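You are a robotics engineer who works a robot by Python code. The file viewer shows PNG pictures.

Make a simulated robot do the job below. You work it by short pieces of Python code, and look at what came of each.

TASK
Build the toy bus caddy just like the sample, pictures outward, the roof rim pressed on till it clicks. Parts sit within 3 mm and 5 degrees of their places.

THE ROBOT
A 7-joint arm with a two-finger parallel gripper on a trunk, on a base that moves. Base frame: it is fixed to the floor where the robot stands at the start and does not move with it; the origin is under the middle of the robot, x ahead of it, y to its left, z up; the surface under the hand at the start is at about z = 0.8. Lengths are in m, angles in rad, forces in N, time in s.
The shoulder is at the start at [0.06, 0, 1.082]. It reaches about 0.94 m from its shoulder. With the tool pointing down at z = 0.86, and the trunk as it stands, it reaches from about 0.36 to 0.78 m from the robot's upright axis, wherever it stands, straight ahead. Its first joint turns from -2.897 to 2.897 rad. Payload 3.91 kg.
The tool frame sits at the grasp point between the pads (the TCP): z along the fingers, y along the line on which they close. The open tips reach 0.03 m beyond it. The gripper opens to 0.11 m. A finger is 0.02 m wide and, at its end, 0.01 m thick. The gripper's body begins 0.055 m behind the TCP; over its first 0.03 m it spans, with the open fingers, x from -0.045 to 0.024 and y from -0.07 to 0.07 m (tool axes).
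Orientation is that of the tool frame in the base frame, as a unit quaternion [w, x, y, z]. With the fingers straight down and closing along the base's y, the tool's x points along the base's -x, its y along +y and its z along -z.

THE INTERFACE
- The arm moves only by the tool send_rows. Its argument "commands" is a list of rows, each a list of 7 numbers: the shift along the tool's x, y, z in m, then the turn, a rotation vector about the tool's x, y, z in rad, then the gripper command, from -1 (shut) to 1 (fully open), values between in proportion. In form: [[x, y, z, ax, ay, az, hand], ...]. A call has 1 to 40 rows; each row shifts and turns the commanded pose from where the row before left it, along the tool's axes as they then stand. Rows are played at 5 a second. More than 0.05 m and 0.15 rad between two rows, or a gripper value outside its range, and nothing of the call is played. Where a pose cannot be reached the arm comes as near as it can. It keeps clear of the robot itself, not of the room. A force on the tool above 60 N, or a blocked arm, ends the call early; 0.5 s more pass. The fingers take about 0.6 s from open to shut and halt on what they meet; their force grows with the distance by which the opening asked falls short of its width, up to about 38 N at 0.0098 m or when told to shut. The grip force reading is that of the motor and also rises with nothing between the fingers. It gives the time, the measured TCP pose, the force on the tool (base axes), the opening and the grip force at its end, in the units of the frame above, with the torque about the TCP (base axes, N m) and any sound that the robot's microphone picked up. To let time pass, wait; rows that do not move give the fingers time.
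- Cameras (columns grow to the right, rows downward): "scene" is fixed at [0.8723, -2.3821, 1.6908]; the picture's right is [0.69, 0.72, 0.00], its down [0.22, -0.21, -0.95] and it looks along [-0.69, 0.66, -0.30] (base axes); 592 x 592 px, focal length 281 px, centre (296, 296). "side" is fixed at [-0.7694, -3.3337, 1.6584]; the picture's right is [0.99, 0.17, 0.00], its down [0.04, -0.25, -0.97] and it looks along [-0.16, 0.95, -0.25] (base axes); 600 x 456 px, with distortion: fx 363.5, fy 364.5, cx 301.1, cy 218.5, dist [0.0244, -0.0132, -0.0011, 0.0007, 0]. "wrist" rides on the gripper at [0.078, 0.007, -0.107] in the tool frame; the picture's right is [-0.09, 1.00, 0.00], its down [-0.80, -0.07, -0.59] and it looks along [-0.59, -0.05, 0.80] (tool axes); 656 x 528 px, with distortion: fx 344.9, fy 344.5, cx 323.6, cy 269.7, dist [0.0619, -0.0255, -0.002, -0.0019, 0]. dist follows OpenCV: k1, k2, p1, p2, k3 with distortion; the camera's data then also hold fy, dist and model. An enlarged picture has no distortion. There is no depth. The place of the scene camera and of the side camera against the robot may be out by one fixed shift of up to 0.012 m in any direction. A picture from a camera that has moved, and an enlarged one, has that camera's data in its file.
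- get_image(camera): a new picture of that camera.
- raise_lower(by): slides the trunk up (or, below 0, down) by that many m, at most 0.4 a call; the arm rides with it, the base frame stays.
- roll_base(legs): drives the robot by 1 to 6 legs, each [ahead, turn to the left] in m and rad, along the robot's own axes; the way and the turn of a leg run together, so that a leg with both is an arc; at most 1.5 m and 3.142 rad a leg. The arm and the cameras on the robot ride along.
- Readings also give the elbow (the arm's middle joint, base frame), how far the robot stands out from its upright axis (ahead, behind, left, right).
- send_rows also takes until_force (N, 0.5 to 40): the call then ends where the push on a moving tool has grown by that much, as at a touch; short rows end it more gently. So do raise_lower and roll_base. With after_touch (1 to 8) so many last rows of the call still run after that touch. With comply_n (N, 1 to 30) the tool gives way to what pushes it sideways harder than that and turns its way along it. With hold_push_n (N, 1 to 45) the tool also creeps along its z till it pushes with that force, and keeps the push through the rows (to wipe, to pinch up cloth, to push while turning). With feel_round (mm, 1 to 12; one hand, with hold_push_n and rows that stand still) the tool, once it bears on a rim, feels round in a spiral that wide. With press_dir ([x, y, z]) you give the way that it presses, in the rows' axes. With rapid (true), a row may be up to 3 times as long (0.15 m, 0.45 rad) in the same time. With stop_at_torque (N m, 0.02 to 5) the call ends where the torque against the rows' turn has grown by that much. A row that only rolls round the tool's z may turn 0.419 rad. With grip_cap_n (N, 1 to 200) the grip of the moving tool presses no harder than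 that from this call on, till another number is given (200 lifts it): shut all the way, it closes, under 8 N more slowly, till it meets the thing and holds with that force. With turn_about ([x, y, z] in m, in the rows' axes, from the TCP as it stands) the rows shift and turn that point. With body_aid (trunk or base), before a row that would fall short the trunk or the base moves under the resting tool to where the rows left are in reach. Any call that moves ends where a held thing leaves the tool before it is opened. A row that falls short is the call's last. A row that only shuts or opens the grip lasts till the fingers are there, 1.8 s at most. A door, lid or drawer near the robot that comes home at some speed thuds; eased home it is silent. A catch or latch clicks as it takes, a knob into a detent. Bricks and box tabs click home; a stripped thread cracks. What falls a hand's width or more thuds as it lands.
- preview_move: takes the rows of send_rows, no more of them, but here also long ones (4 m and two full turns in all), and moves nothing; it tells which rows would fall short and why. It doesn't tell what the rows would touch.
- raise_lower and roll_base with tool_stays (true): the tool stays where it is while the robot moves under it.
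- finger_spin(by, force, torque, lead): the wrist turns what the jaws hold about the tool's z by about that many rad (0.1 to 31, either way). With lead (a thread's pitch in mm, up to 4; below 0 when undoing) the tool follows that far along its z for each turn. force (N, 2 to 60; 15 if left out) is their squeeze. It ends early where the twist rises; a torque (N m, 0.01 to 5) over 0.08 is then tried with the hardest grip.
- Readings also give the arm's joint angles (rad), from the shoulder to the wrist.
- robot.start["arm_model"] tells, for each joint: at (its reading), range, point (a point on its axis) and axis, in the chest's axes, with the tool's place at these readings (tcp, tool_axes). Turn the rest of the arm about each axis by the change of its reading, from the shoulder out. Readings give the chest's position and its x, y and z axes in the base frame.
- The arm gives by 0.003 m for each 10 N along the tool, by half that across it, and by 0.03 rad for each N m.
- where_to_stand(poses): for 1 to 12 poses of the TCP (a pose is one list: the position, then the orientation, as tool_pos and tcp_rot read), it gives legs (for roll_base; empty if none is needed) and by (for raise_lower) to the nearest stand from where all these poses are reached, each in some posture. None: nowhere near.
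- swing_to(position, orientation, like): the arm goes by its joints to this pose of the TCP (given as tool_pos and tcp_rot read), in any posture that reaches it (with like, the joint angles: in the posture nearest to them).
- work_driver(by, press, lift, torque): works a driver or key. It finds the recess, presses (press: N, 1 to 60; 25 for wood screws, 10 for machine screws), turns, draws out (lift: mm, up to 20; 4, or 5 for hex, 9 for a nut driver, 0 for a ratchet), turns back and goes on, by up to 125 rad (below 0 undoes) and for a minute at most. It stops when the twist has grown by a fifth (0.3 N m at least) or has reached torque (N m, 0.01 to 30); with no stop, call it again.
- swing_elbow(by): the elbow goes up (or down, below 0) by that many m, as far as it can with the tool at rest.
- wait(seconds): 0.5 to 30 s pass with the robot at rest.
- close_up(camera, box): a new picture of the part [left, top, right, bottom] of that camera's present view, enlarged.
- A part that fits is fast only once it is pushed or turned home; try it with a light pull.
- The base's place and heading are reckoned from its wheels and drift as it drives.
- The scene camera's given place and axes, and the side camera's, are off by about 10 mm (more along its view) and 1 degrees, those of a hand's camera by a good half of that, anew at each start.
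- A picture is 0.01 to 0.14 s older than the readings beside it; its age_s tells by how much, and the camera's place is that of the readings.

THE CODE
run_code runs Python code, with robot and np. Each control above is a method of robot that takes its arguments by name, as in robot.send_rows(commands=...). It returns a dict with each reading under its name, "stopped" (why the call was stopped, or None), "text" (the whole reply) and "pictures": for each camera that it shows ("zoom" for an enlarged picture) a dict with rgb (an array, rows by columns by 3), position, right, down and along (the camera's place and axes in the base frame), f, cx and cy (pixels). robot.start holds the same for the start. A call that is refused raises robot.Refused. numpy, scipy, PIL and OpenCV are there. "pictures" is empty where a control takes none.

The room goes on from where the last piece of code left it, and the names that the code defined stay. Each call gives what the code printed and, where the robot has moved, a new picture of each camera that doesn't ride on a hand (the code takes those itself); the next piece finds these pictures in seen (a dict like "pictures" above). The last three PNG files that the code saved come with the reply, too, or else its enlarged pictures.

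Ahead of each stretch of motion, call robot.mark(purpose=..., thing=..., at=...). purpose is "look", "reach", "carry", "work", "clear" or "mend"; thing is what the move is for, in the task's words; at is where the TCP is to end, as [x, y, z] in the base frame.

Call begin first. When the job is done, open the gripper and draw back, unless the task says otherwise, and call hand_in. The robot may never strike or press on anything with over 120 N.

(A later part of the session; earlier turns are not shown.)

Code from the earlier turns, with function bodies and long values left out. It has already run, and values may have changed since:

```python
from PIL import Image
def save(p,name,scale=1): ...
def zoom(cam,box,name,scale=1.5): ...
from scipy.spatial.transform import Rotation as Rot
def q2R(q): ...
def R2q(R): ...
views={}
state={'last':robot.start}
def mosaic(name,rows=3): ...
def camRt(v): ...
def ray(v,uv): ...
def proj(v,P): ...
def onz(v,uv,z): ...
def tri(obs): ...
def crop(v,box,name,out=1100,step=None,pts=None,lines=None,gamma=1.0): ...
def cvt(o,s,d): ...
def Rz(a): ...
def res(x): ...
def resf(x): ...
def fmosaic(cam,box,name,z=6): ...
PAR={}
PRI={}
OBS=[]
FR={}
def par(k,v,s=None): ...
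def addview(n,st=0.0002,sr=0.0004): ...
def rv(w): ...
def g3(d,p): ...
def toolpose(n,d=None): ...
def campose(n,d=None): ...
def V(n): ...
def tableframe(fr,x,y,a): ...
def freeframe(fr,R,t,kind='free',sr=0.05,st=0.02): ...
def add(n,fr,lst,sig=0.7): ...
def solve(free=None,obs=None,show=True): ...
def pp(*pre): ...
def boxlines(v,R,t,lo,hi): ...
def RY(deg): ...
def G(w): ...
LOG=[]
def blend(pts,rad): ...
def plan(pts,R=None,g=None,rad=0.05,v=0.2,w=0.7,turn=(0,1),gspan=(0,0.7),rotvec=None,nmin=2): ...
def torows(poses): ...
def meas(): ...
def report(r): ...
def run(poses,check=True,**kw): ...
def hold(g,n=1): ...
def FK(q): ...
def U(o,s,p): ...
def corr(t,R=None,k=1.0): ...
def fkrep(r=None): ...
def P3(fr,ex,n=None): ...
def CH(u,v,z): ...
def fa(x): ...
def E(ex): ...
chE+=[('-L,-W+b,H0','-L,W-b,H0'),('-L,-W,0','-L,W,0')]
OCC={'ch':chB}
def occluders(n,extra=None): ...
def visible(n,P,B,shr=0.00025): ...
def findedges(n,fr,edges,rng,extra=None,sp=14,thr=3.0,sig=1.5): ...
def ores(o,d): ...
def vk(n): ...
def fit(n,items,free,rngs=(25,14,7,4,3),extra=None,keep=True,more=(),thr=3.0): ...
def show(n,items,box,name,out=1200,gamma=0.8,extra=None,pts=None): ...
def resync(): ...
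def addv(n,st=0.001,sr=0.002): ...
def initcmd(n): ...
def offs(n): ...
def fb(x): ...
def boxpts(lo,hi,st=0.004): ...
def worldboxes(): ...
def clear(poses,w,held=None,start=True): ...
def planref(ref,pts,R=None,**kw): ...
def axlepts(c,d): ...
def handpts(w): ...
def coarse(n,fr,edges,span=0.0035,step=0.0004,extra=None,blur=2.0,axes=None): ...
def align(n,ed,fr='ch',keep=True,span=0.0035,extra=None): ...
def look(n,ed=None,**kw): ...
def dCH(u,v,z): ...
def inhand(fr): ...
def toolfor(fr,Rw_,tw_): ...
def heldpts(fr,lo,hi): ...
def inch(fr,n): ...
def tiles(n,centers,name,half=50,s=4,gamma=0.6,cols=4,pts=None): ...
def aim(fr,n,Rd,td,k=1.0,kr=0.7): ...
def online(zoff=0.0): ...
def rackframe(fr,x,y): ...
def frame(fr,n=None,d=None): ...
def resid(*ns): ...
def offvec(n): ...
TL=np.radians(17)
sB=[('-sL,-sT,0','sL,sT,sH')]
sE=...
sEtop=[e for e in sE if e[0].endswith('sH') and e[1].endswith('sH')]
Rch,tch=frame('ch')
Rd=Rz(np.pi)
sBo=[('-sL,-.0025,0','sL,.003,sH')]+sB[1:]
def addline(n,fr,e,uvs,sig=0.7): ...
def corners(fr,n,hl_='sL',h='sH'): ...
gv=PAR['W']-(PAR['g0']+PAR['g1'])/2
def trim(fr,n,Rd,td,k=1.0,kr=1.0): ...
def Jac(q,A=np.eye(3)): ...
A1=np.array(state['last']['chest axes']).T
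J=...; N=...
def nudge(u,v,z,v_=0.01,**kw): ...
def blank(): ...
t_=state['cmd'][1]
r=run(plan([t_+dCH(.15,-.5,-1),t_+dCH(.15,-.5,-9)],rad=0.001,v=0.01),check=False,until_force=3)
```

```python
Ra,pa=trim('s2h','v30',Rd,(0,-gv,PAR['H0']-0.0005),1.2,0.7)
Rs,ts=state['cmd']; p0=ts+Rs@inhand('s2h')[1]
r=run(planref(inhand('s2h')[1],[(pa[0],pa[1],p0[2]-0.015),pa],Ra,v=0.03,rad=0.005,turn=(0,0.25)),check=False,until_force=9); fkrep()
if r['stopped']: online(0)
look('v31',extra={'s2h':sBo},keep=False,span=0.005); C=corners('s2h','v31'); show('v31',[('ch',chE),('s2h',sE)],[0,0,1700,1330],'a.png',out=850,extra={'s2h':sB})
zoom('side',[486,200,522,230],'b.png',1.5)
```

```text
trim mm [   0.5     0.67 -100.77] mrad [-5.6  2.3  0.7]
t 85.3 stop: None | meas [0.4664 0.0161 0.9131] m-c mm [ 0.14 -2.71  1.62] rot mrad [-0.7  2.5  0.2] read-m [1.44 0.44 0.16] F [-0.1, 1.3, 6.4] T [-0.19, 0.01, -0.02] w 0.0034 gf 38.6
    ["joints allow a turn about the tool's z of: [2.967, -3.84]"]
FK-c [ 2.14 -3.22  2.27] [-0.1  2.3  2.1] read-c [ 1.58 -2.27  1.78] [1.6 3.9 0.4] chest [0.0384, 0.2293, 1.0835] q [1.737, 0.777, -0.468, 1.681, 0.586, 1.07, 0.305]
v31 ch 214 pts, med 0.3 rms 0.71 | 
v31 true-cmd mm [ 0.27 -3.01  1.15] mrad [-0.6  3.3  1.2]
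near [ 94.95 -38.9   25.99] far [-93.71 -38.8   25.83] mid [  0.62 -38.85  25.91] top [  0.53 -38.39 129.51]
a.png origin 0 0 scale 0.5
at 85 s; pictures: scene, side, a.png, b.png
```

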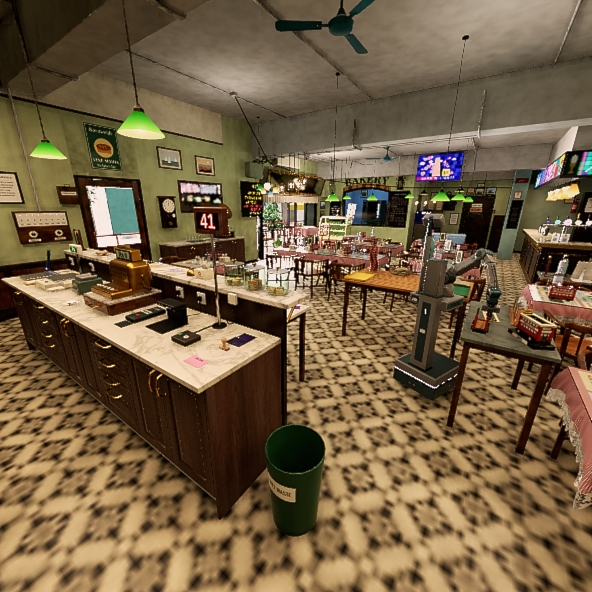

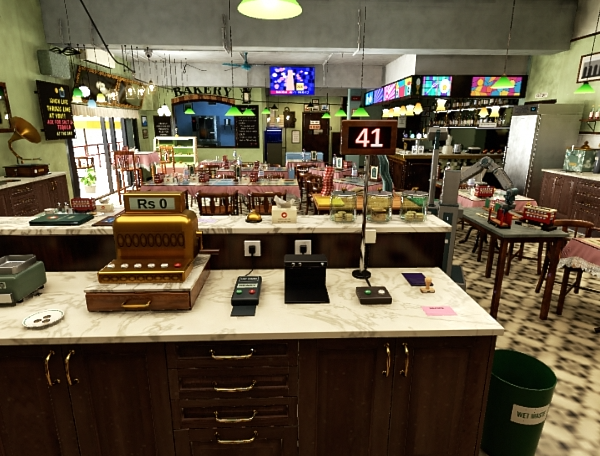

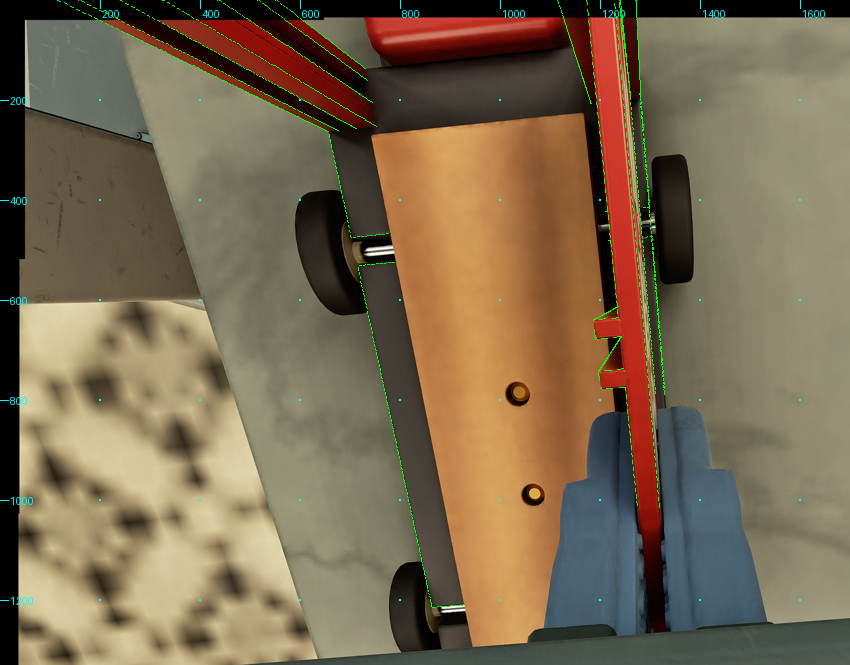

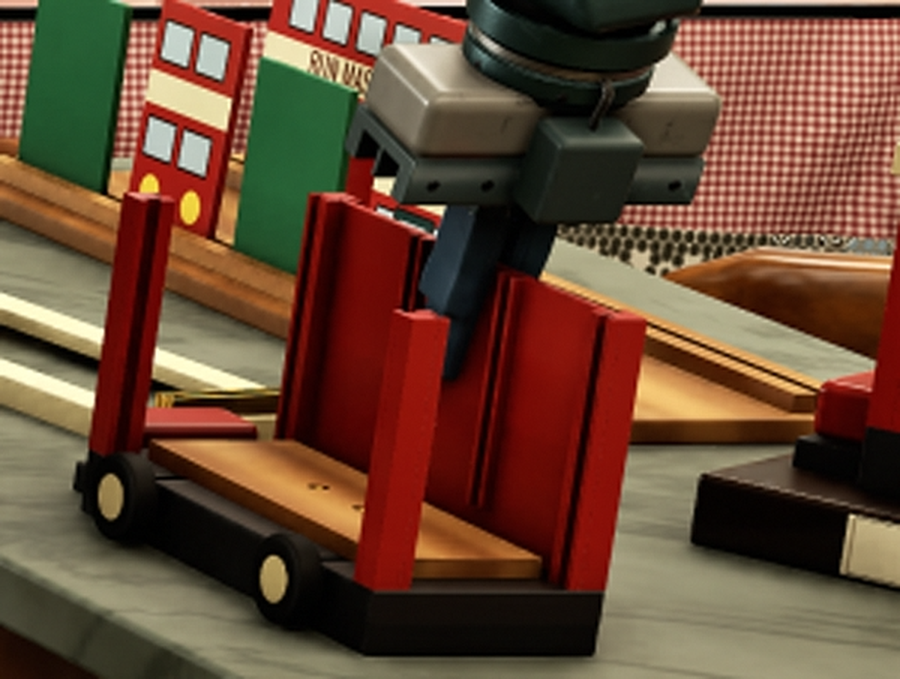

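```python
def release(thing,w=0.028):
    t_=state['cmd'][1]; robot.mark(purpose='clear',thing=thing,at=list(map(float,t_+[0,0,0.07])))
    return run(hold(G(w),1),check=False)
freeframe('s2c',Rch@Rd,CH(0,-gv,PAR['H0']),'free',sr=[.01,.002,.005],st=[.0006,.0006,.0003]); OCC['s2c']=sB
rka=101.6+np.degrees(PAR['s2_rz']); Rk2=Rz(np.radians(rka)); o2=frame('s2')[1]; o1=frame('s1')[1]; o1=o2+Rk2[:,0]*((o1-o2)@Rk2[:,0]); print(o1,rka)
off=np.array([-0.001,-0.0028,0.0003])
tp=o1+Rk2@np.array([-0.002,-0.0006,PAR['sH']-0.015]); Rp_=RY(rka-180)@rv([0,TL,0])
r=release('first side panel')
t_=state['cmd'][1]
ps=plan([t_+[0,0,0.10],tp+[0,0,0.115]-off,tp+[0,0,0.072]-off],Rp_,G(0.036),rad=[0.045,0.04],v=0.21,gspan=(0.2,0.6))
clear(ps,0.028)
robot.mark(purpose='reach',thing='second side panel',at=list(map(float,tp)))
r=run(ps); fkrep()
mosaic('v32'); addv('v32',0.001,0.0015)
PAR['s1_tx'],PAR['s1_ty'],PAR['s1_rz'],PAR['s1_rx']=float(o1[0]),float(o1[1]),PAR['s2_rz'],PAR['s2_rx']
show('v32',[('s1',sE)],[300,0,1700,1330],'a.png',out=1400,extra={'s1':sB})
```

```text
[0.6328 0.6034 0.8128] 102.11173623705493
t 86.3 stop: None | meas [0.4664 0.016  0.9129] m-c mm [ 0.19 -2.81  1.41] rot mrad [-0.6  2.8  0.1] read-m [1.39 0.44 0.16] F [0.0, -0.1, 0.8] T [0.04, -0.04, -0.01] w 0.0282 gf 0.0
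    ['mean force: [-0.39, 0.29, 0.33]', "joints allow a turn about the tool's z of: [2.967, -3.84]"]
fing/s1: min 25.5 at row 20.0 of 20 [496, 496, 496, 495, 471, 430, 390, 350, 310, 270, 231, 192, 156, 122, 94, 75, 68, 67, 56, 33, 25]
fing/s2c: min 10.0 at row 2.3 of 20 [10, 10, 10, 10, 31, 49, 52, 62, 89, 125, 163, 201, 239, 279, 319, 358, 398, 438, 475, 497, 498]
body/s2c: min 21.5 at row 0.0 of 20 [21, 24, 37, 67, 102, 120, 123, 128, 129, 142, 164, 192, 224, 259, 296, 331, 368, 405, 440, 460, 458]
preview: every row is in reach
t 90.7 stop: None | meas [0.6377 0.6012 0.9734] m-c mm [ 2.92 -3.16  0.32] rot mrad [-5.6  3.3 -1.8] read-m [0.15 0.84 0.69] F [0.0, -0.8, -0.6] T [-0.03, -0.01, 0.0] w 0.0342 gf 0.0
    ["joints allow a turn about the tool's z of: [1.745, -5.236]"]
FK-c [ 4.26 -2.91  1.61] [-1.6  4.9 -2. ] read-c [ 3.07 -2.33  1.01] [-3.4  5.5 -1.5] chest [0.0386, 0.2291, 1.0834] q [0.838, 0.935, -0.347, 1.103, 0.627, 1.168, 1.466]
a.png origin 300 0 scale 1.0
at 91 s; pictures: scene, side, a.png
```

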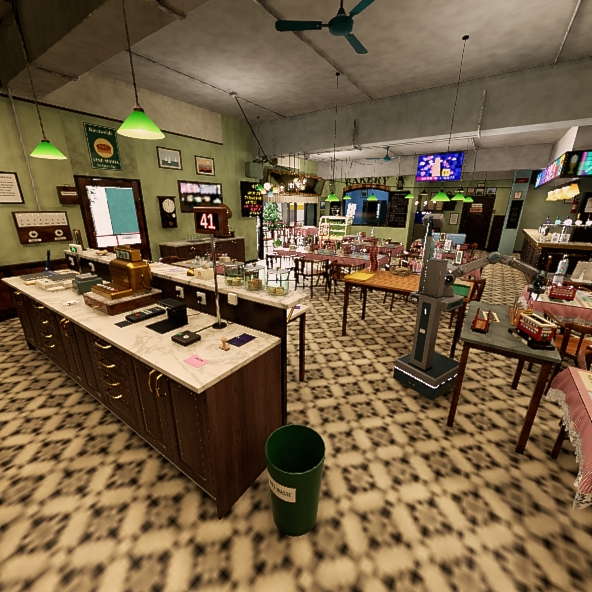

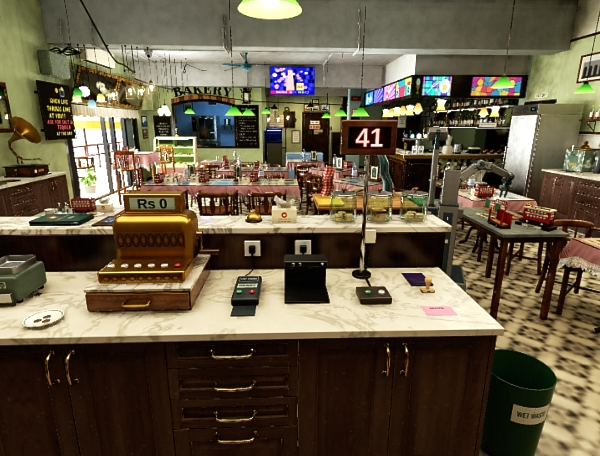

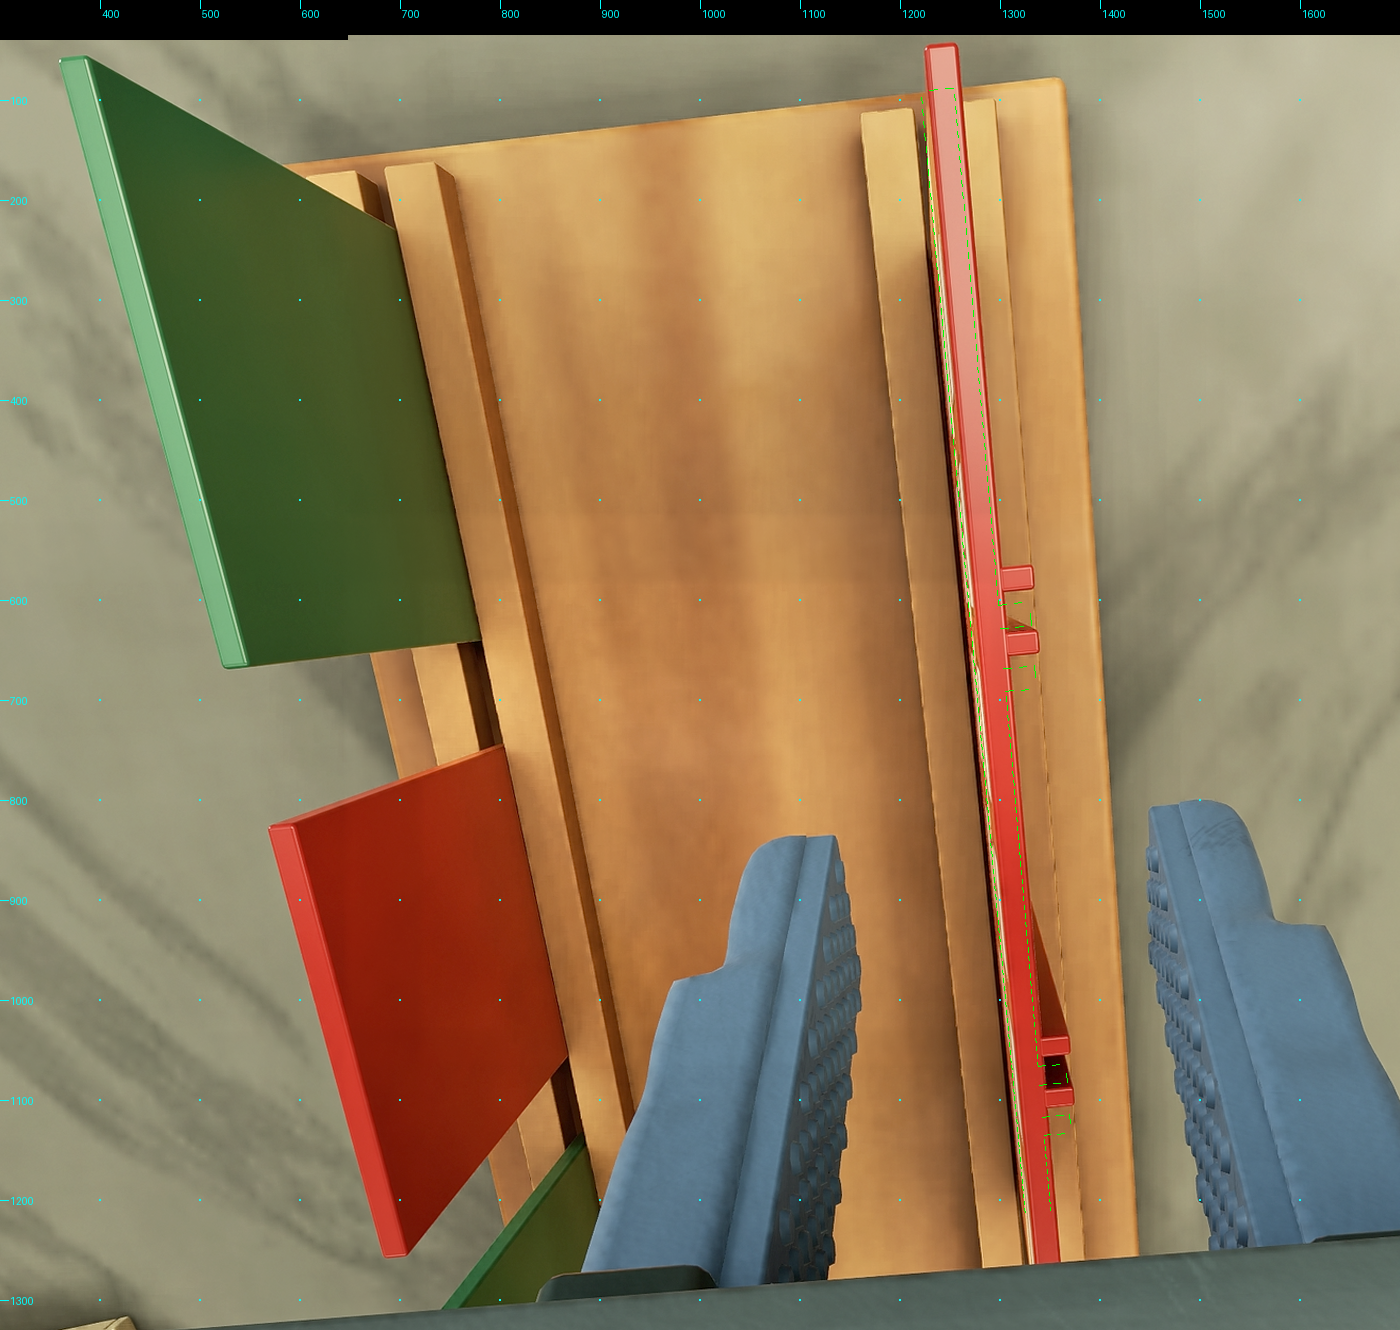

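```python
def boxE(l,t,h):
    e=[(f'-{l},{s}{t},{h}',f'{l},{s}{t},{h}') for s in'+-']+[(f'{s}{l},-{t},{h}',f'{s}{l},{t},{h}') for s in'+-']
    return e+[(f'{a}{l},{s}{t},.013',f'{a}{l},{s}{t},{h}') for a in'+-' for s in'+-']
eE=boxE('eL','sT','sH'); dE=boxE('dL','sT','dH'); gE=boxE('gL','gT','gH')
eB=[('-eL,-sT,0','eL,sT,sH')]; dBx=[('-dL,-sT,0','dL,sT,dH')]
OCC['s1']=sB; OCC['bk']=eB; OCC['ft']=eB; OCC['g1']=dBx; OCC['g2']=dBx
add('v32','s1',cvt((300,0),1,[('sL,sT,sH',(924,46)),('sL,-sT,sH',(958,42))]+[(f'{x},-sT-rd,sH',p) for x,p in[('rc+rg+rt',(1033,564)),('rc+rg',(1035,590)),('rc-rg',(1038,630)),('rc-rg-rt',(1040,654)),('-rc+rg+rt',(1070,1036)),('-rc+rg',(1071,1054)),('-rc-rg',(1073,1087)),('-rc-rg-rt',(1075,1105))]]),1.0)
add('v32','g1',cvt((300,0),1,[('dL,sT,dH',(59,59)),('dL,-sT,dH',(88,56)),('-dL,sT,dH',(223,669)),('-dL,-sT,dH',(250,667))]),1.0)
add('v32','ft',cvt((300,0),1,[('eL,sT,sH',(268,826)),('eL,-sT,sH',(296,824)),('-eL,sT,sH',(384,1258)),('-eL,-sT,sH',(407,1257))]),1.0)
def rk(fr): return [f'{fr}_{k}' for k in('tx','ty','rx','rz')]
for fr in('s1','g1','g2','ft'): PAR[fr+'_rx']=0.045; PRI[fr+'_rz']=(PAR['s2_rz'],0.003)
fr3=rk('s1')+rk('g1')+rk('ft')+vk('v32'); m3=OBS[-3:]
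m3.append(addline('v32','s1',('-sL,sT,0','sL,sT,0'),[(1234,290),(1263,600),(1297,950),(1327,1250)],1.5))
m3.append(addline('v32','g1',('dL,-sT,0','dL,-sT,dH'),[(697,231)],1)); m3.append(addline('v32','ft',('-eL,-sT,0','-eL,-sT,sH'),[(869,1055)],1))
solve(fr3,m3); OBS+=m3[3:]
fit('v32',[('s1',sEtop),('g1',dE),('ft',eE)],fr3+['dL','dH'],rngs=(4,3),more=m3); OBS+=m3[3:]
solve(show=False); resid('v32'); pp('sL','sH','sT','rc','rg','rt','rd','eL','dL','dH','zr','s1_*','ft_*','g1_*','g2_*','v32*','v24*'); offs('v32'); blank()
```

```text
v32/s1:0.56(1.7) v32/g1:0.91(1.5) v32/ft:0.67(1.2) v32/s1:1.11(1.8) v32/g1:0.05(0.0) v32/ft:0.12(0.1)
v32 s1 91 pts, med 0.81 rms 0.94 | v32 g1 102 pts, med 0.35 rms 0.42 | v32 ft 97 pts, med 0.56 rms 0.62 | 
v32/s1:0.87(2.6) v32/g1:0.79(1.7) v32/ft:0.84(1.7) v32/s1:1.02(2.5) v32/g1:0.57(1.4) v32/ft:0.52(1.5) v32/s1:0.73(1.2) v32/g1:0.26(0.3) v32/ft:0.32(0.3)
v24_tx=0.19±0.45; v24_rx=-1.39±0.89; v24_ty=-1.29±0.45; v24_ry=1.66±1.28; v24_tz=0.54±0.45; v24_rz=0.52±1.08; sL=94.36±0.14; sH=103.58±0.53; sT=1.88±0.02; rc=31.95±0.06; rg=2.53±0.03; rt=2.92±0.04; rd=4.10±0.03; eL=33.36±0.07; zr=812.81±0.76; dL=35.57±0.11; dH=95.47±0.71; s1_tx=631.77±0.61; s1_rx=47.38±2.18; s1_ty=607.19±0.90; s1_rz=10.54±1.29; ft_tx=538.39±0.66; ft_rx=44.87±3.13; ft_ty=566.87±0.91; ft_rz=7.07±1.76; g1_tx=519.42±0.72; g1_rx=0.98±3.47; g1_ty=654.52±0.92; g1_rz=8.61±1.63; g2_tx=557.75±4.87; g2_rx=-3.02±51.70; g2_ty=478.26±2.26; g2_rz=8.80±2.94; v32_tx=-0.87±0.59; v32_rx=1.14±1.09; v32_ty=-0.64±0.89; v32_ry=0.54±1.44; v32_tz=-0.19±0.46; v32_rz=0.32±1.18
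v32 true-cmd mm [ 2.04 -3.8   0.13] mrad [-4.5  3.8 -1.4]
at 91 s; pictures: a.png
```

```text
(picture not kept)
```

```python
off=offvec('v32'); o1=frame('s1')[1]
tp=o1+Rk2@np.array([-0.002,-0.0006,PAR['sH']-0.015])
Rq=rv(-np.array([-2,3,-1.])*1e-3)@Rp_
r=run(plan([tp+[0,0,0.05]-off,tp-off],Rq,G(0.028),rad=0.02,v=0.1,turn=(0,0.5)),check=False); fkrep()
mosaic('v33'); align('v33',sEtop+[], 's1',keep=False,span=0.005)
fit('v33',[('s1',sEtop),('g1',dE),('ft',eE)],vk('v33'),rngs=(10,5,3)); offs('v33')
Rt_,tt_=toolpose('v33'); print('TCP in panel frame',Rk2.T@(tt_-o1)*1000, 'bottom in tool',Rt_.T@(o1-tt_)*1000)
show('v33',[('s1',sE),('g1',dE),('ft',eE)],[0,0,1700,1330],'a.png',out=1100)
```

```text
t 92.4 stop: None | meas [0.6311 0.6054 0.9008] m-c mm [ 0.35 -3.76 -0.47] rot mrad [ 2.2  3.3 -3.6] read-m [-0.19  1.01  0.61] F [0.2, -0.6, -0.4] T [0.02, 0.02, 0.04] w 0.0282 gf 0.0
    ["joints allow a turn about the tool's z of: [1.745, -5.236]"]
FK-c [ 1.7 -2.7  1.1] [ 3.6  2.1 -3. ] read-c [ 0.16 -2.76  0.14] [ 2.5  2.1 -2.1] chest [0.0387, 0.2293, 1.0834] q [0.838, 1.009, -0.312, 1.173, 0.668, 1.025, 1.403]
v33 s1 62 pts, med 0.47 rms 1.11 | 
v33 true-cmd mm [-0.48 -4.1   0.05] mrad [ 2.2  3.2 -2.3]
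v33 s1 63 pts, med 1.22 rms 1.62 | v33 g1 80 pts, med 0.89 rms 1.18 | v33 ft 73 pts, med 0.81 rms 1.15 | 
v33 true-cmd mm [-0.39 -4.11 -0.03] mrad [ 1.8  1.9 -3.5]
TCP in panel frame [-1.7909  1.8478 88.4149] bottom in tool [-24.4285   1.6768  84.9956]
a.png origin 0 0 scale 0.6471
at 92 s; pictures: scene, side, a.png
```

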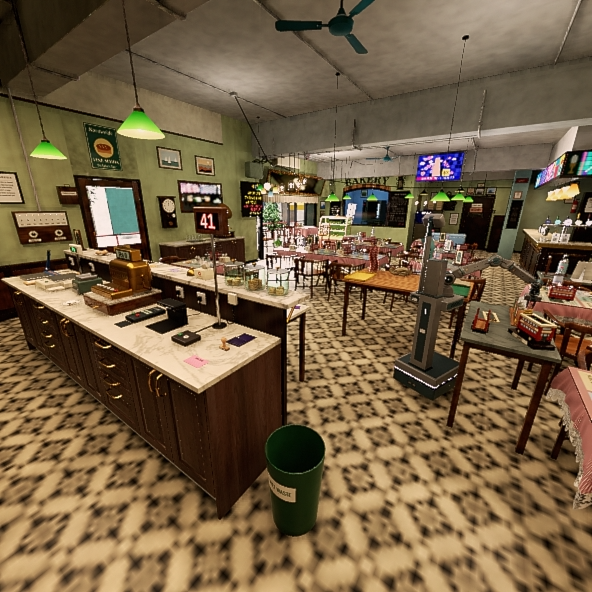

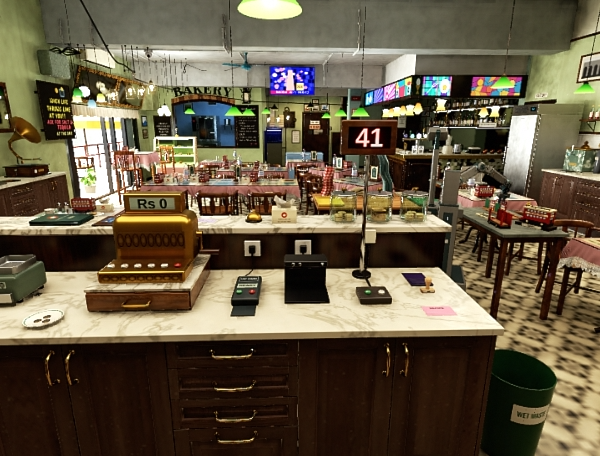

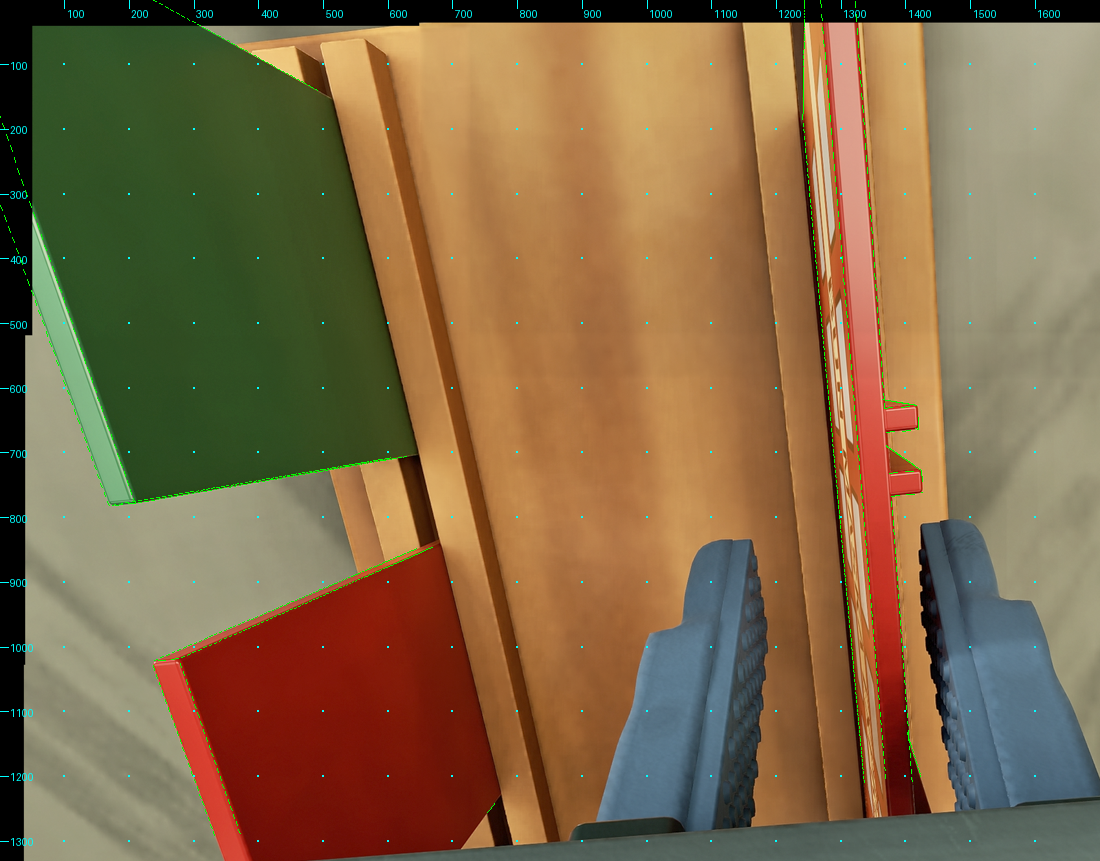

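```python
def grab(src,n,dst,dy=0.0):
    Rt_,tt_=toolpose(n); o=frame(src)[1]; Rv=Rz(PAR[src+'_rz'])@FR[src][1]
    Rh=Rt_.T@Rv; th=Rt_.T@(o-tt_); th[1]=0
    z=Rh[:,2].copy(); z[1]=0; z/=np.linalg.norm(z); y=np.array([0,np.sign(Rh[1,1]),0]); Rh=np.stack([np.cross(y,z),y,z],1)
    freeframe(dst,Rh,th,'held',sr=[.0015,.0015,.0012],st=[.001,.0003,.0006])
    Rc,tc=state['cmd']
    ps=([(Rc,tc+dy*Rc[:,1],G(0.02))] if abs(dy)>0.0007 else []); ps+=[(Rc,ps[-1][1] if ps else tc,-1.0)]
    return run(ps,check=False)
r=grab('s1','v33','s1h',0.002); OCC.pop('s1')
Rch,tch=frame('ch'); Rd=np.eye(3); Rg_,tg_=toolfor('s1h',Rch@Rd,CH(0,gv,PAR['H1']+0.006)); off=np.array([-0.0003,-0.003,-0.001]); Rg_=rv(-np.array([-1.5,5,0.5])*1e-3)@Rg_
ref=inhand('s1h')[1]; Rs,ts=state['cmd']; p0=ts+Rs@ref; p1=tg_-off+Rg_@ref
def chain(ps,fn):
    sv=state['cmd'],state['g']; state['cmd']=ps[-1][:2]; state['g']=ps[-1][2]
    try: return ps+fn()
    finally: state['cmd'],state['g']=sv
ps=planref(ref,[(p0[0],p0[1],0.962),(p1[0],p1[1],0.972),p1+[0,0,0.012]],Rg_,rad=[0.04,0.03],v=0.19,turn=(0.2,0.8))
ps=chain(ps,lambda:planref(ref,[p1],v=0.025))
hp=heldpts('s1h',(-.0945,-.006,0),(.0945,.002,.104))
clear(ps,0.004,hp); print(len(ps),robot.preview_move(commands=torows(ps))['text'])
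```

```text
t 92.9 stop: None | meas [0.6335 0.6065 0.9005] m-c mm [ 0.77 -3.1  -0.74] rot mrad [ 1.2  4.8 -2.1] read-m [1.34 0.23 0.17] F [-1.8, 0.1, 0.3] T [0.02, 0.12, 0.07] w 0.0031 gf 37.8
    ["joints allow a turn about the tool's z of: [1.745, -5.236]"]
held/ch: min 7.0 at row 29.0 of 29 [422, 422, 422, 423, 428, 433, 403, 366, 329, 292, 256, 219, 183, 148, 114, 82, 58, 45, 38, 38, 39, 44, 39, 26, 18, 17, 15, 10, 7, 6]
held/table: min 12.1 at row 0.0 of 29 [12, 14, 26, 53, 89, 125, 153, 162, 162, 163, 163, 164, 165, 165, 166, 166, 167, 168, 168, 169, 169, 170, 169, 156, 149, 148, 145, 141, 138, 137]
held/rackbase: min 1.1 at row 0.0 of 29 [1, 3, 15, 42, 78, 114, 142, 151, 151, 152, 152, 153, 154, 155, 159, 165, 174, 184, 196, 210, 224, 241, 261, 277, 277, 277, 275, 273, 272, 271]
29 every row is in reach
at 93 s; pictures: scene, side
```

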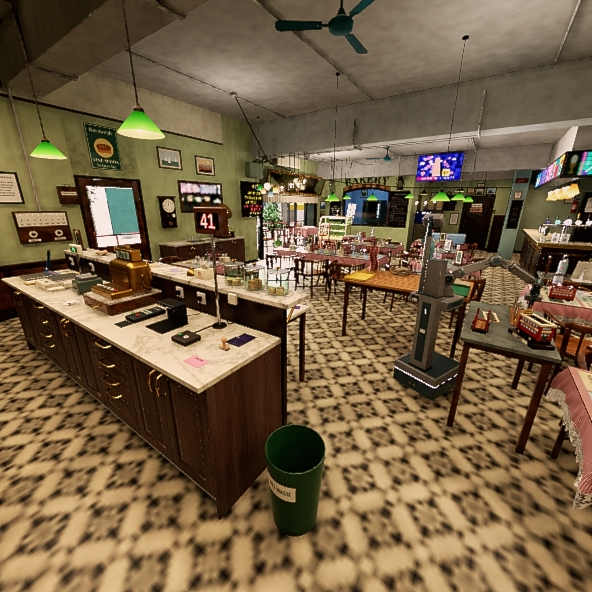

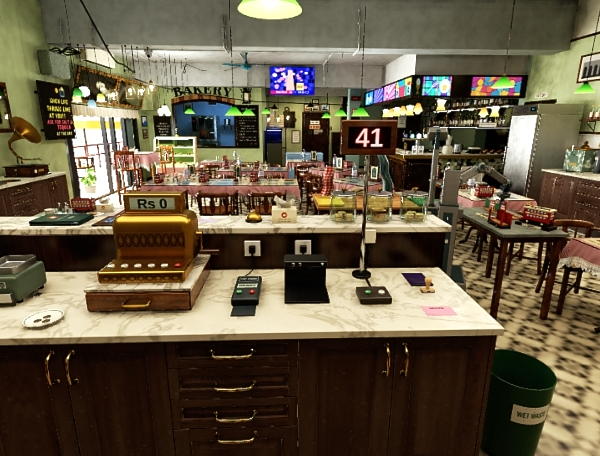

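```python
robot.mark(purpose='carry',thing='second side panel',at=list(map(float,tg_-[0,0,0.111])))
r=run(ps,check=False); fkrep()
if r['stopped']: resync()
look('v34',extra={'s1h':sBo},span=0.005)
sEs1=[sE[0]]+sEtop[4:]+[('-sL,-sT,0','-rc-.008,-sT,0'),('rc+.008,-sT,0','sL-.02,-sT,0')]
fit('v34',[('s1h',sEs1)],vk('s1h'),rngs=(8,5,3),extra={'s1h':sB}); pp('s1h*')
fit('v34',[('s2c',sEtop)],vk('s2c'),rngs=(8,5,3)); corners('s2c','v34')
C=corners('s1h','v34')
show('v34',[('ch',chE),('s1h',sE+sEs1),('s2c',sEtop)],[1000,0,2000,1330],'a.png',out=1330,extra={'s1h':sB})
crop(views['v34'],[1100,20,1400,320],'b.png',out=900,gamma=0.8)
```

```text
t 99.0 stop: None | meas [0.3911 0.0014 1.028 ] m-c mm [-0.14 -3.74  1.41] rot mrad [-0.7  3.9 -1. ] read-m [ 0.72  1.66 -2.59] F [-0.2, 0.3, -1.1] T [-0.01, 0.04, -0.01] w 0.0031 gf 38.4
    ["joints allow a turn about the tool's z of: [3.316, -3.665]"]
FK-c [-0.36 -2.94 -0.61] [ 1.3  3.  -0.4] read-c [ 0.58 -2.08 -1.18] [0.8 3.3 0.8] chest [0.0371, 0.2293, 1.082] q [1.691, 0.524, -0.651, 1.794, 0.476, 1.243, 0.253]
v34 ch 195 pts, med 0.23 rms 0.68 | 
v34 true-cmd mm [-0.27 -3.3  -0.4 ] mrad [ 0.2  2.5 -0.6]
v34 s1h 43 pts, med 0.26 rms 0.6 | 
s1h_tx=-23.91±0.22; s1h_rx=-1.90±0.48; s1h_ty=0.19±0.06; s1h_ry=0.02±1.47; s1h_tz=84.77±0.42; s1h_rz=-0.52±0.91
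v34 s2c 91 pts, med 0.22 rms 0.35 | 
near [ 94.18 -39.08  24.98] far [-94.53 -38.68  26.06] mid [ -0.18 -38.88  25.52] top [  0.41 -39.07 129.1 ]
near [-94.13  38.05 137.53] far [ 94.59  37.83 137.76] mid [  0.23  37.94 137.65] top [  0.1   38.43 241.22]
a.png origin 1000 0 scale 1.0
b.png origin 1100 20 scale 3.0
at 99 s; pictures: scene, side, a.png, b.png
```

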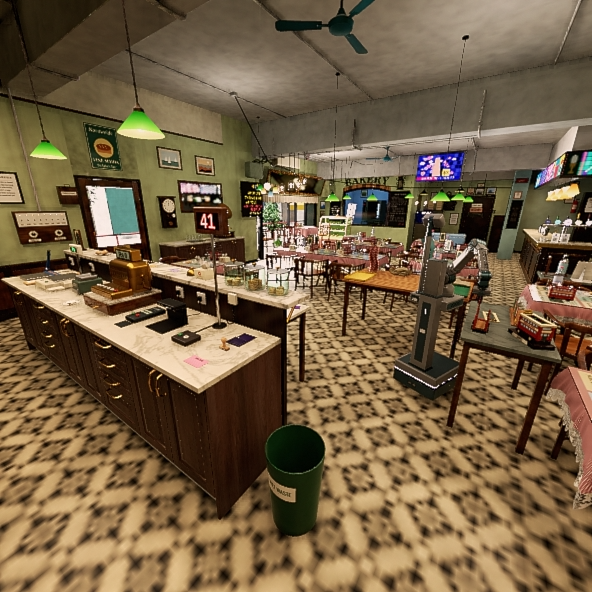

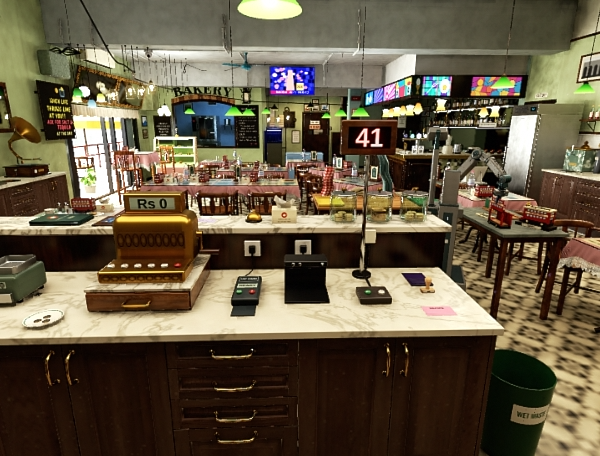

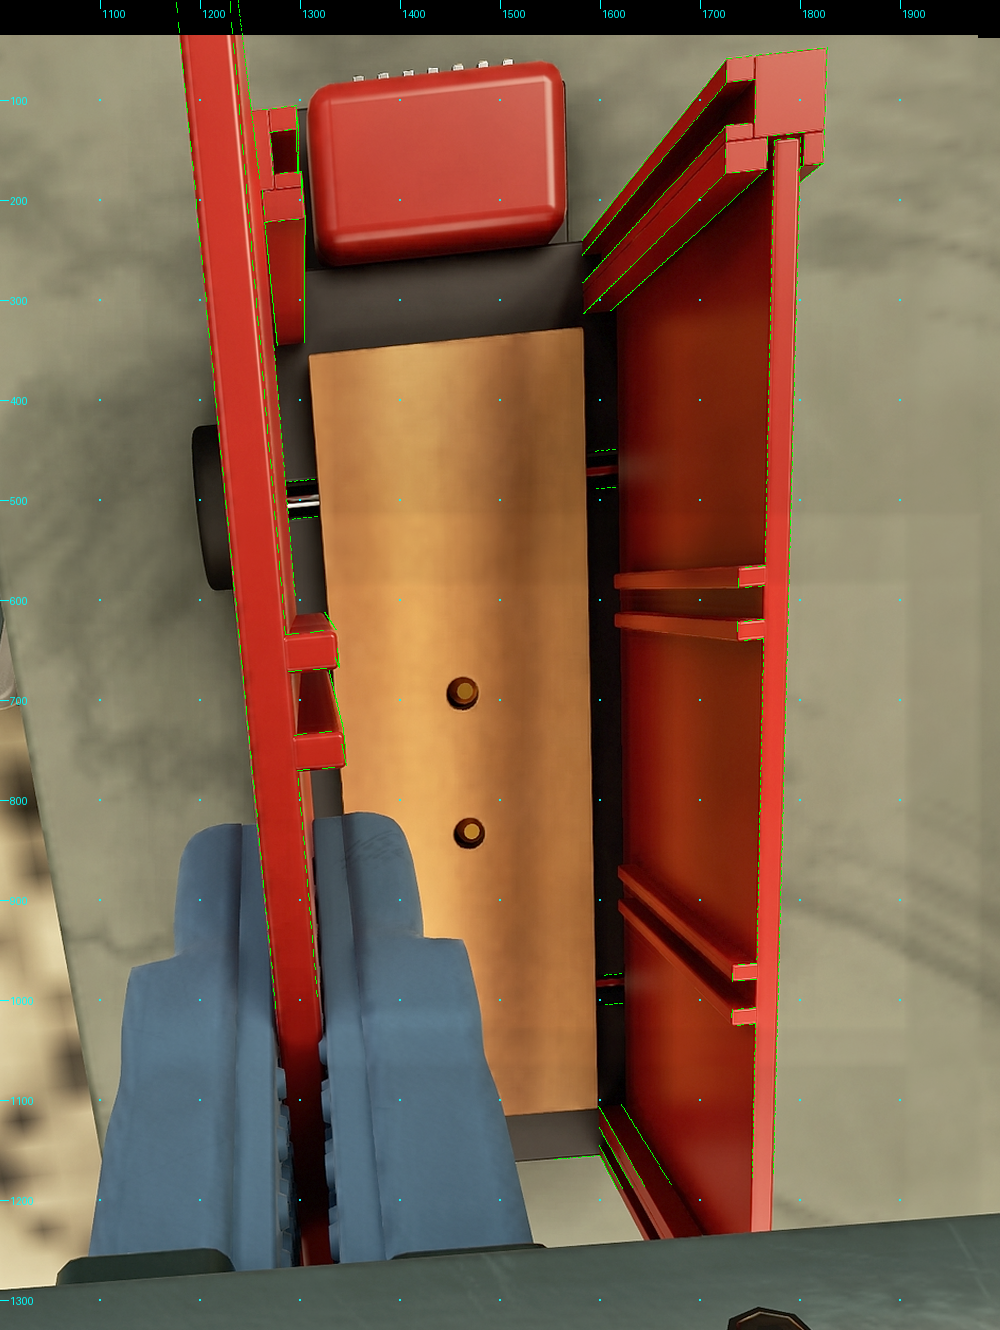

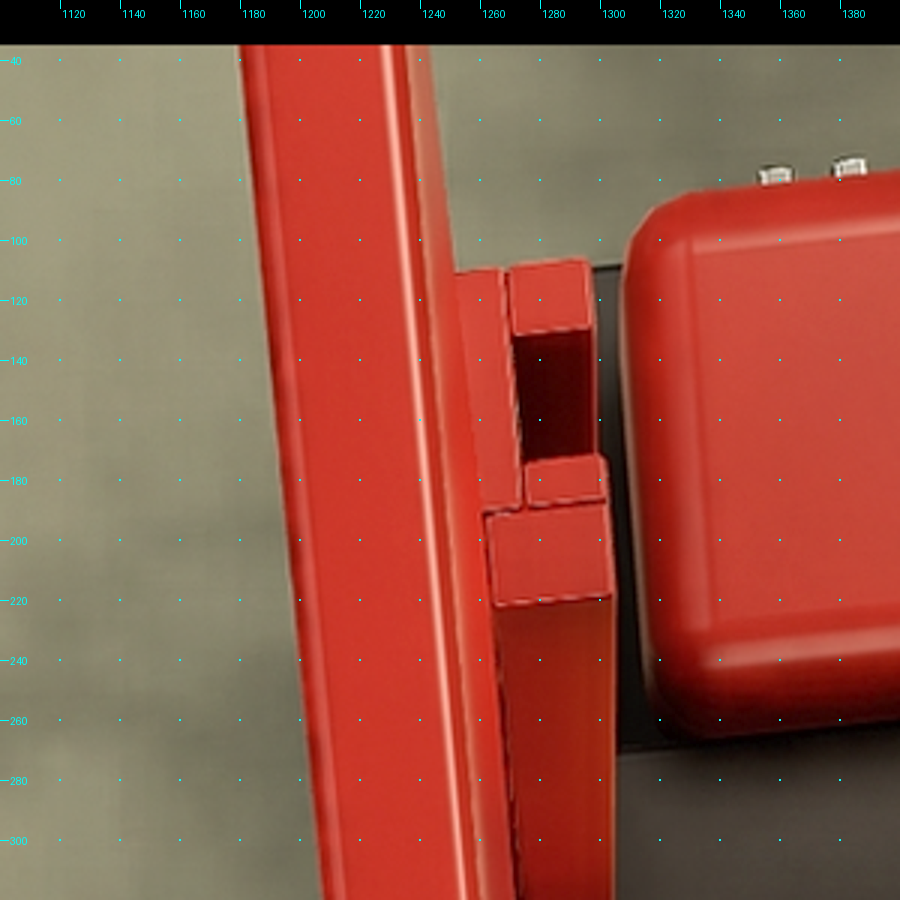

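```python
t_=state['cmd'][1]
r=run(plan([t_+dCH(-.2,.4,-3),t_+dCH(-.2,.4,-13)],rad=0.001,v=0.015),check=False,until_force=3); fkrep()
if r['stopped']: online(0)
look('v35',extra={'s1h':sBo},keep=False,span=0.005); C=corners('s1h','v35'); crop(views['v35'],[1100,20,1400,320],'a.png',out=600,gamma=0.8)
```

```text
t 100.6 stop: None | meas [0.3904 0.0011 1.0147] m-c mm [-0.45 -3.78  1.15] rot mrad [0.8 3.5 0.8] read-m [ 1.89  1.17 -1.52] F [-0.5, 0.4, -0.4] T [-0.04, -0.02, 0.0] w 0.0031 gf 38.2
    ["joints allow a turn about the tool's z of: [3.316, -3.665]"]
FK-c [-0.5  -3.03 -0.81] [2.4 4.3 0.2] read-c [ 1.44 -2.61 -0.38] [2.  4.8 1. ] chest [0.037, 0.2292, 1.0818] q [1.714, 0.538, -0.621, 1.806, 0.478, 1.213, 0.248]
v35 ch 187 pts, med 0.28 rms 0.49 | 
v35 true-cmd mm [-0.52 -3.75  0.12] mrad [0.7 3.1 0.2]
near [-94.67  38.75 124.99] far [ 94.05  38.68 125.35] mid [ -0.31  38.72 125.17] top [ -0.51  39.15 228.75]
a.png origin 1100 20 scale 2.0
at 101 s; pictures: scene, side, a.png
```

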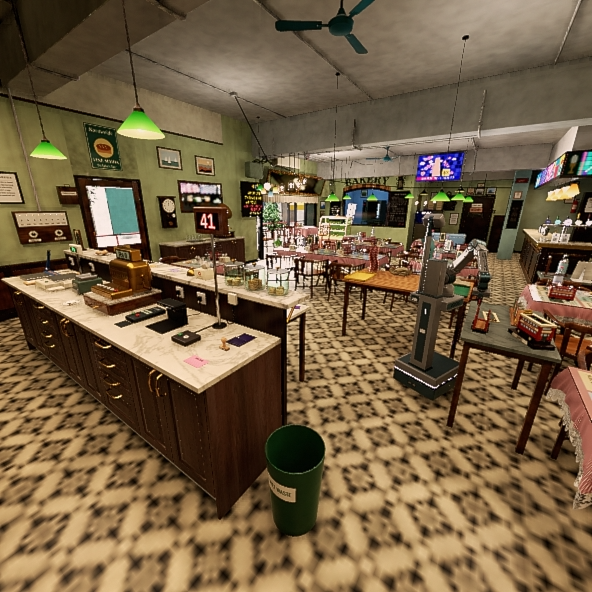

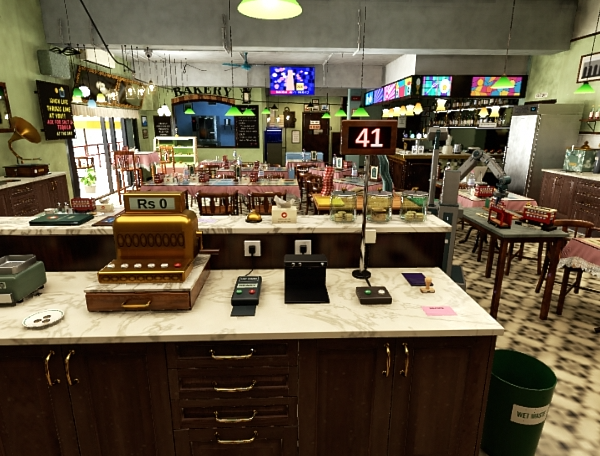

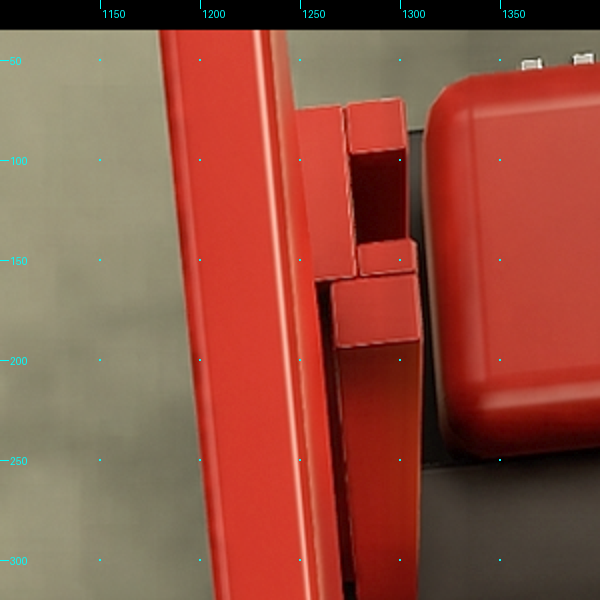

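```python
def slide(fr,n,Rd,td,uf=9):
    Ra,pa=trim(fr,n,Rd,td,1.0,0.6)
    Rs,ts=state['cmd']; p0=ts+Rs@inhand(fr)[1]
    r=run(planref(inhand(fr)[1],[(pa[0],pa[1],p0[2]-0.015),pa],Ra,v=0.03,rad=0.005,turn=(0,0.25)),check=False,until_force=uf)
    if r['stopped']: online(0)
    return r
r=slide('s1h','v35',Rd,(0,gv,PAR['H0']-0.0005))
look('v36',extra={'s1h':sBo},keep=False,span=0.005); C=corners('s1h','v36')
zoom('side',[484,200,520,230],'a.png',1.3)
```

```text
trim mm [   0.31   -0.37 -100.08] mrad [2.5 1.1 0.2]
t 105.3 stop: None | meas [0.391  0.0025 0.9154] m-c mm [-0.4  -2.89  1.89] rot mrad [ 0.8 -0.3  0.2] read-m [0.42 0.67 0.51] F [1.3, -1.5, 8.3] T [0.13, 0.01, 0.06] w 0.0031 gf 38.1
    ["joints allow a turn about the tool's z of: [3.316, -3.665]"]
v36 ch 52 pts, med 0.33 rms 0.74 | 
v36 true-cmd mm [-0.2  -2.96  1.4 ] mrad [ 1.3 -0.3  0.3]
near [-93.64  37.58  26.3 ] far [95.08 37.58 26.44] mid [ 0.72 37.58 26.37] top [  0.65  38.11 129.95]
at 105 s; pictures: scene, side, a.png
```

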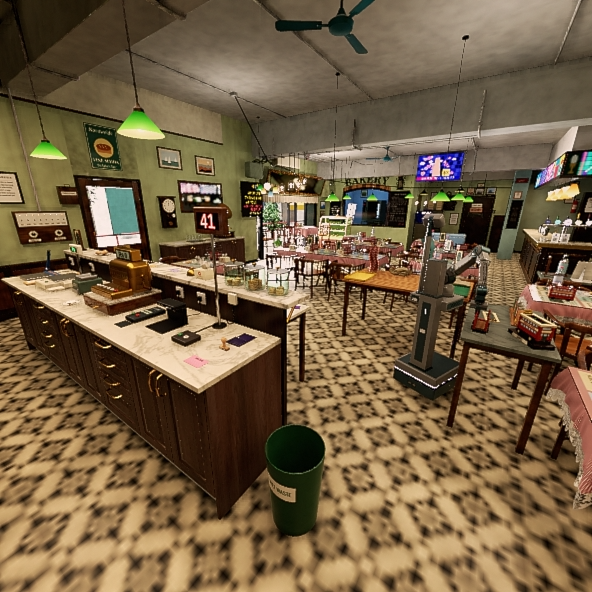

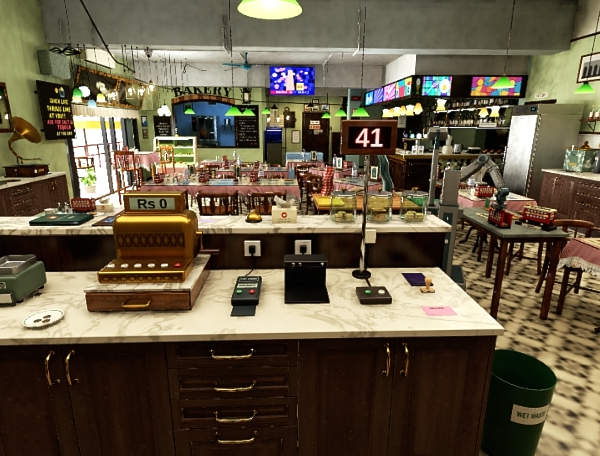

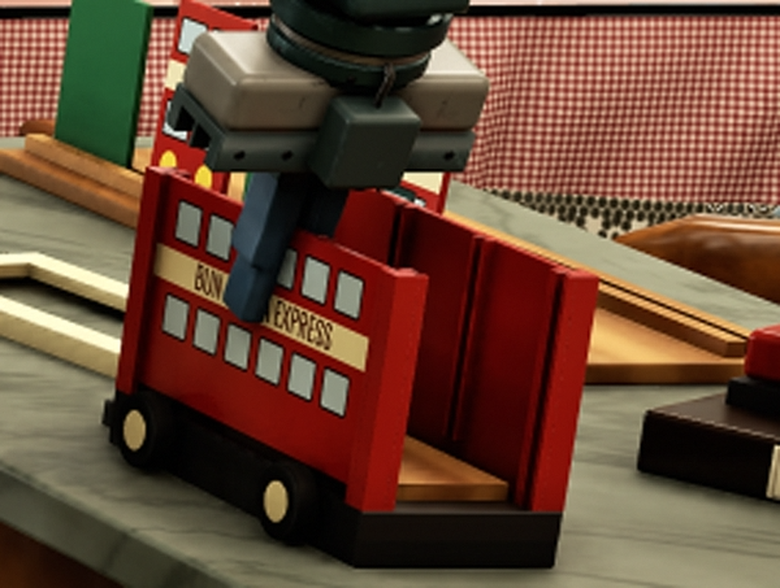

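```python
freeframe('s1c',Rch@Rd,CH(0,gv,PAR['H0']),'free',sr=[.01,.001,.005],st=[.0006,.0006,.0003]); OCC['s1c']=sB; PRI['s2c_ry']=(0,0.01)
r=release('second side panel')
def reach(fr,thing,psi,h,depth=0.015,off=(0,-0.0035,0.0003),rotvec=None,dy=-0.0006,go=True,w=0.03,top=0.105):
    off=np.array(off); tp=frame(fr)[1]+Rk2@np.array([0,dy,h-depth]); Rp_=rv(-np.array([0,2.5,-1.5])*1e-3)@RY(psi); t_=state['cmd'][1]
    ps=plan([(t_[0],t_[1],1.012),tp+[0,0,top]-off,tp-off],Rp_,G(w),rad=[0.042,0.035],v=0.19,turn=(0.13,0.8),gspan=(0.2,0.6),rotvec=rotvec)
    clear(ps,0.028); pv=robot.preview_move(commands=torows(ps))['text']; print(len(ps),pv)
    if go and pv.startswith('every row'):
        robot.mark(purpose='reach',thing=thing,at=list(map(float,tp)))
        r=run(ps,check=False)
        if r['stopped']: resync()
    return ps
def atgrasp(n,fr,ed):
    mosaic(n); align(n,ed,fr,keep=False,span=0.005)
    Rt_,tt_=toolpose(n); o=frame(fr)[1]; b=Rt_.T@(o-tt_); print('TCP in panel frame',Rk2.T@(tt_-o)*1000,'bottom in tool',b*1000); return b
ps=reach('bk','rear panel with the door',rka-180,PAR['sH'])
b_=atgrasp('v37','bk',eE); pp('v37*')
show('v37',[('bk',eE),('g2',dE)],[800,0,1800,1330],'a.png',out=1100)
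```

```text
t 106.3 stop: None | meas [0.3911 0.0025 0.9153] m-c mm [-0.3  -2.91  1.8 ] rot mrad [0.6 0.7 0.5] read-m [0.43 0.69 0.4 ] F [-0.2, 0.7, -1.8] T [-0.01, -0.02, -0.03] w 0.0284 gf 0.1
    ['mean force: [0.25, -0.04, 0.4]', "joints allow a turn about the tool's z of: [3.316, -3.665]"]
fing/bk: min 8.8 at row 19.0 of 19 [373, 373, 374, 374, 361, 327, 291, 256, 221, 187, 153, 121, 92, 69, 60, 53, 21, 8, 8, 8]
fing/s1c: min 10.9 at row 2.3 of 19 [10, 10, 10, 10, 27, 47, 51, 61, 77, 103, 134, 167, 201, 235, 270, 305, 329, 332, 332, 332]
body/s1c: min 23.1 at row 0.0 of 19 [23, 25, 37, 64, 97, 118, 124, 128, 130, 137, 152, 174, 201, 231, 263, 294, 312, 304, 300, 300]
19 every row is in reach
t 110.6 stop: None | meas [0.5802 0.3911 0.8989] m-c mm [ 2.91 -4.01 -2.2 ] rot mrad [ 1.   6.4 -3.9] read-m [-1.71  1.16 -0.48] F [0.3, 0.1, 0.5] T [-0.03, 0.01, -0.01] w 0.0284 gf 0.0
    ["joints allow a turn about the tool's z of: [2.269, -5.236]"]
v37 bk 89 pts, med 0.38 rms 0.96 | 
v37 true-cmd mm [ 0.88 -6.96 -8.01] mrad [ 1.2  4.9 -4.1]
TCP in panel frame [-3.5725 -0.7355 80.2732] bottom in tool [ 3.4357 -0.5734 80.2805]
v37_tx=-2.03±0.06; v37_rx=0.16±0.97; v37_ty=-2.95±0.28; v37_ry=-1.51±0.51; v37_tz=-5.80±0.61; v37_rz=-0.23±0.56
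a.png origin 800 0 scale 0.8271
at 111 s; pictures: scene, side, a.png
```

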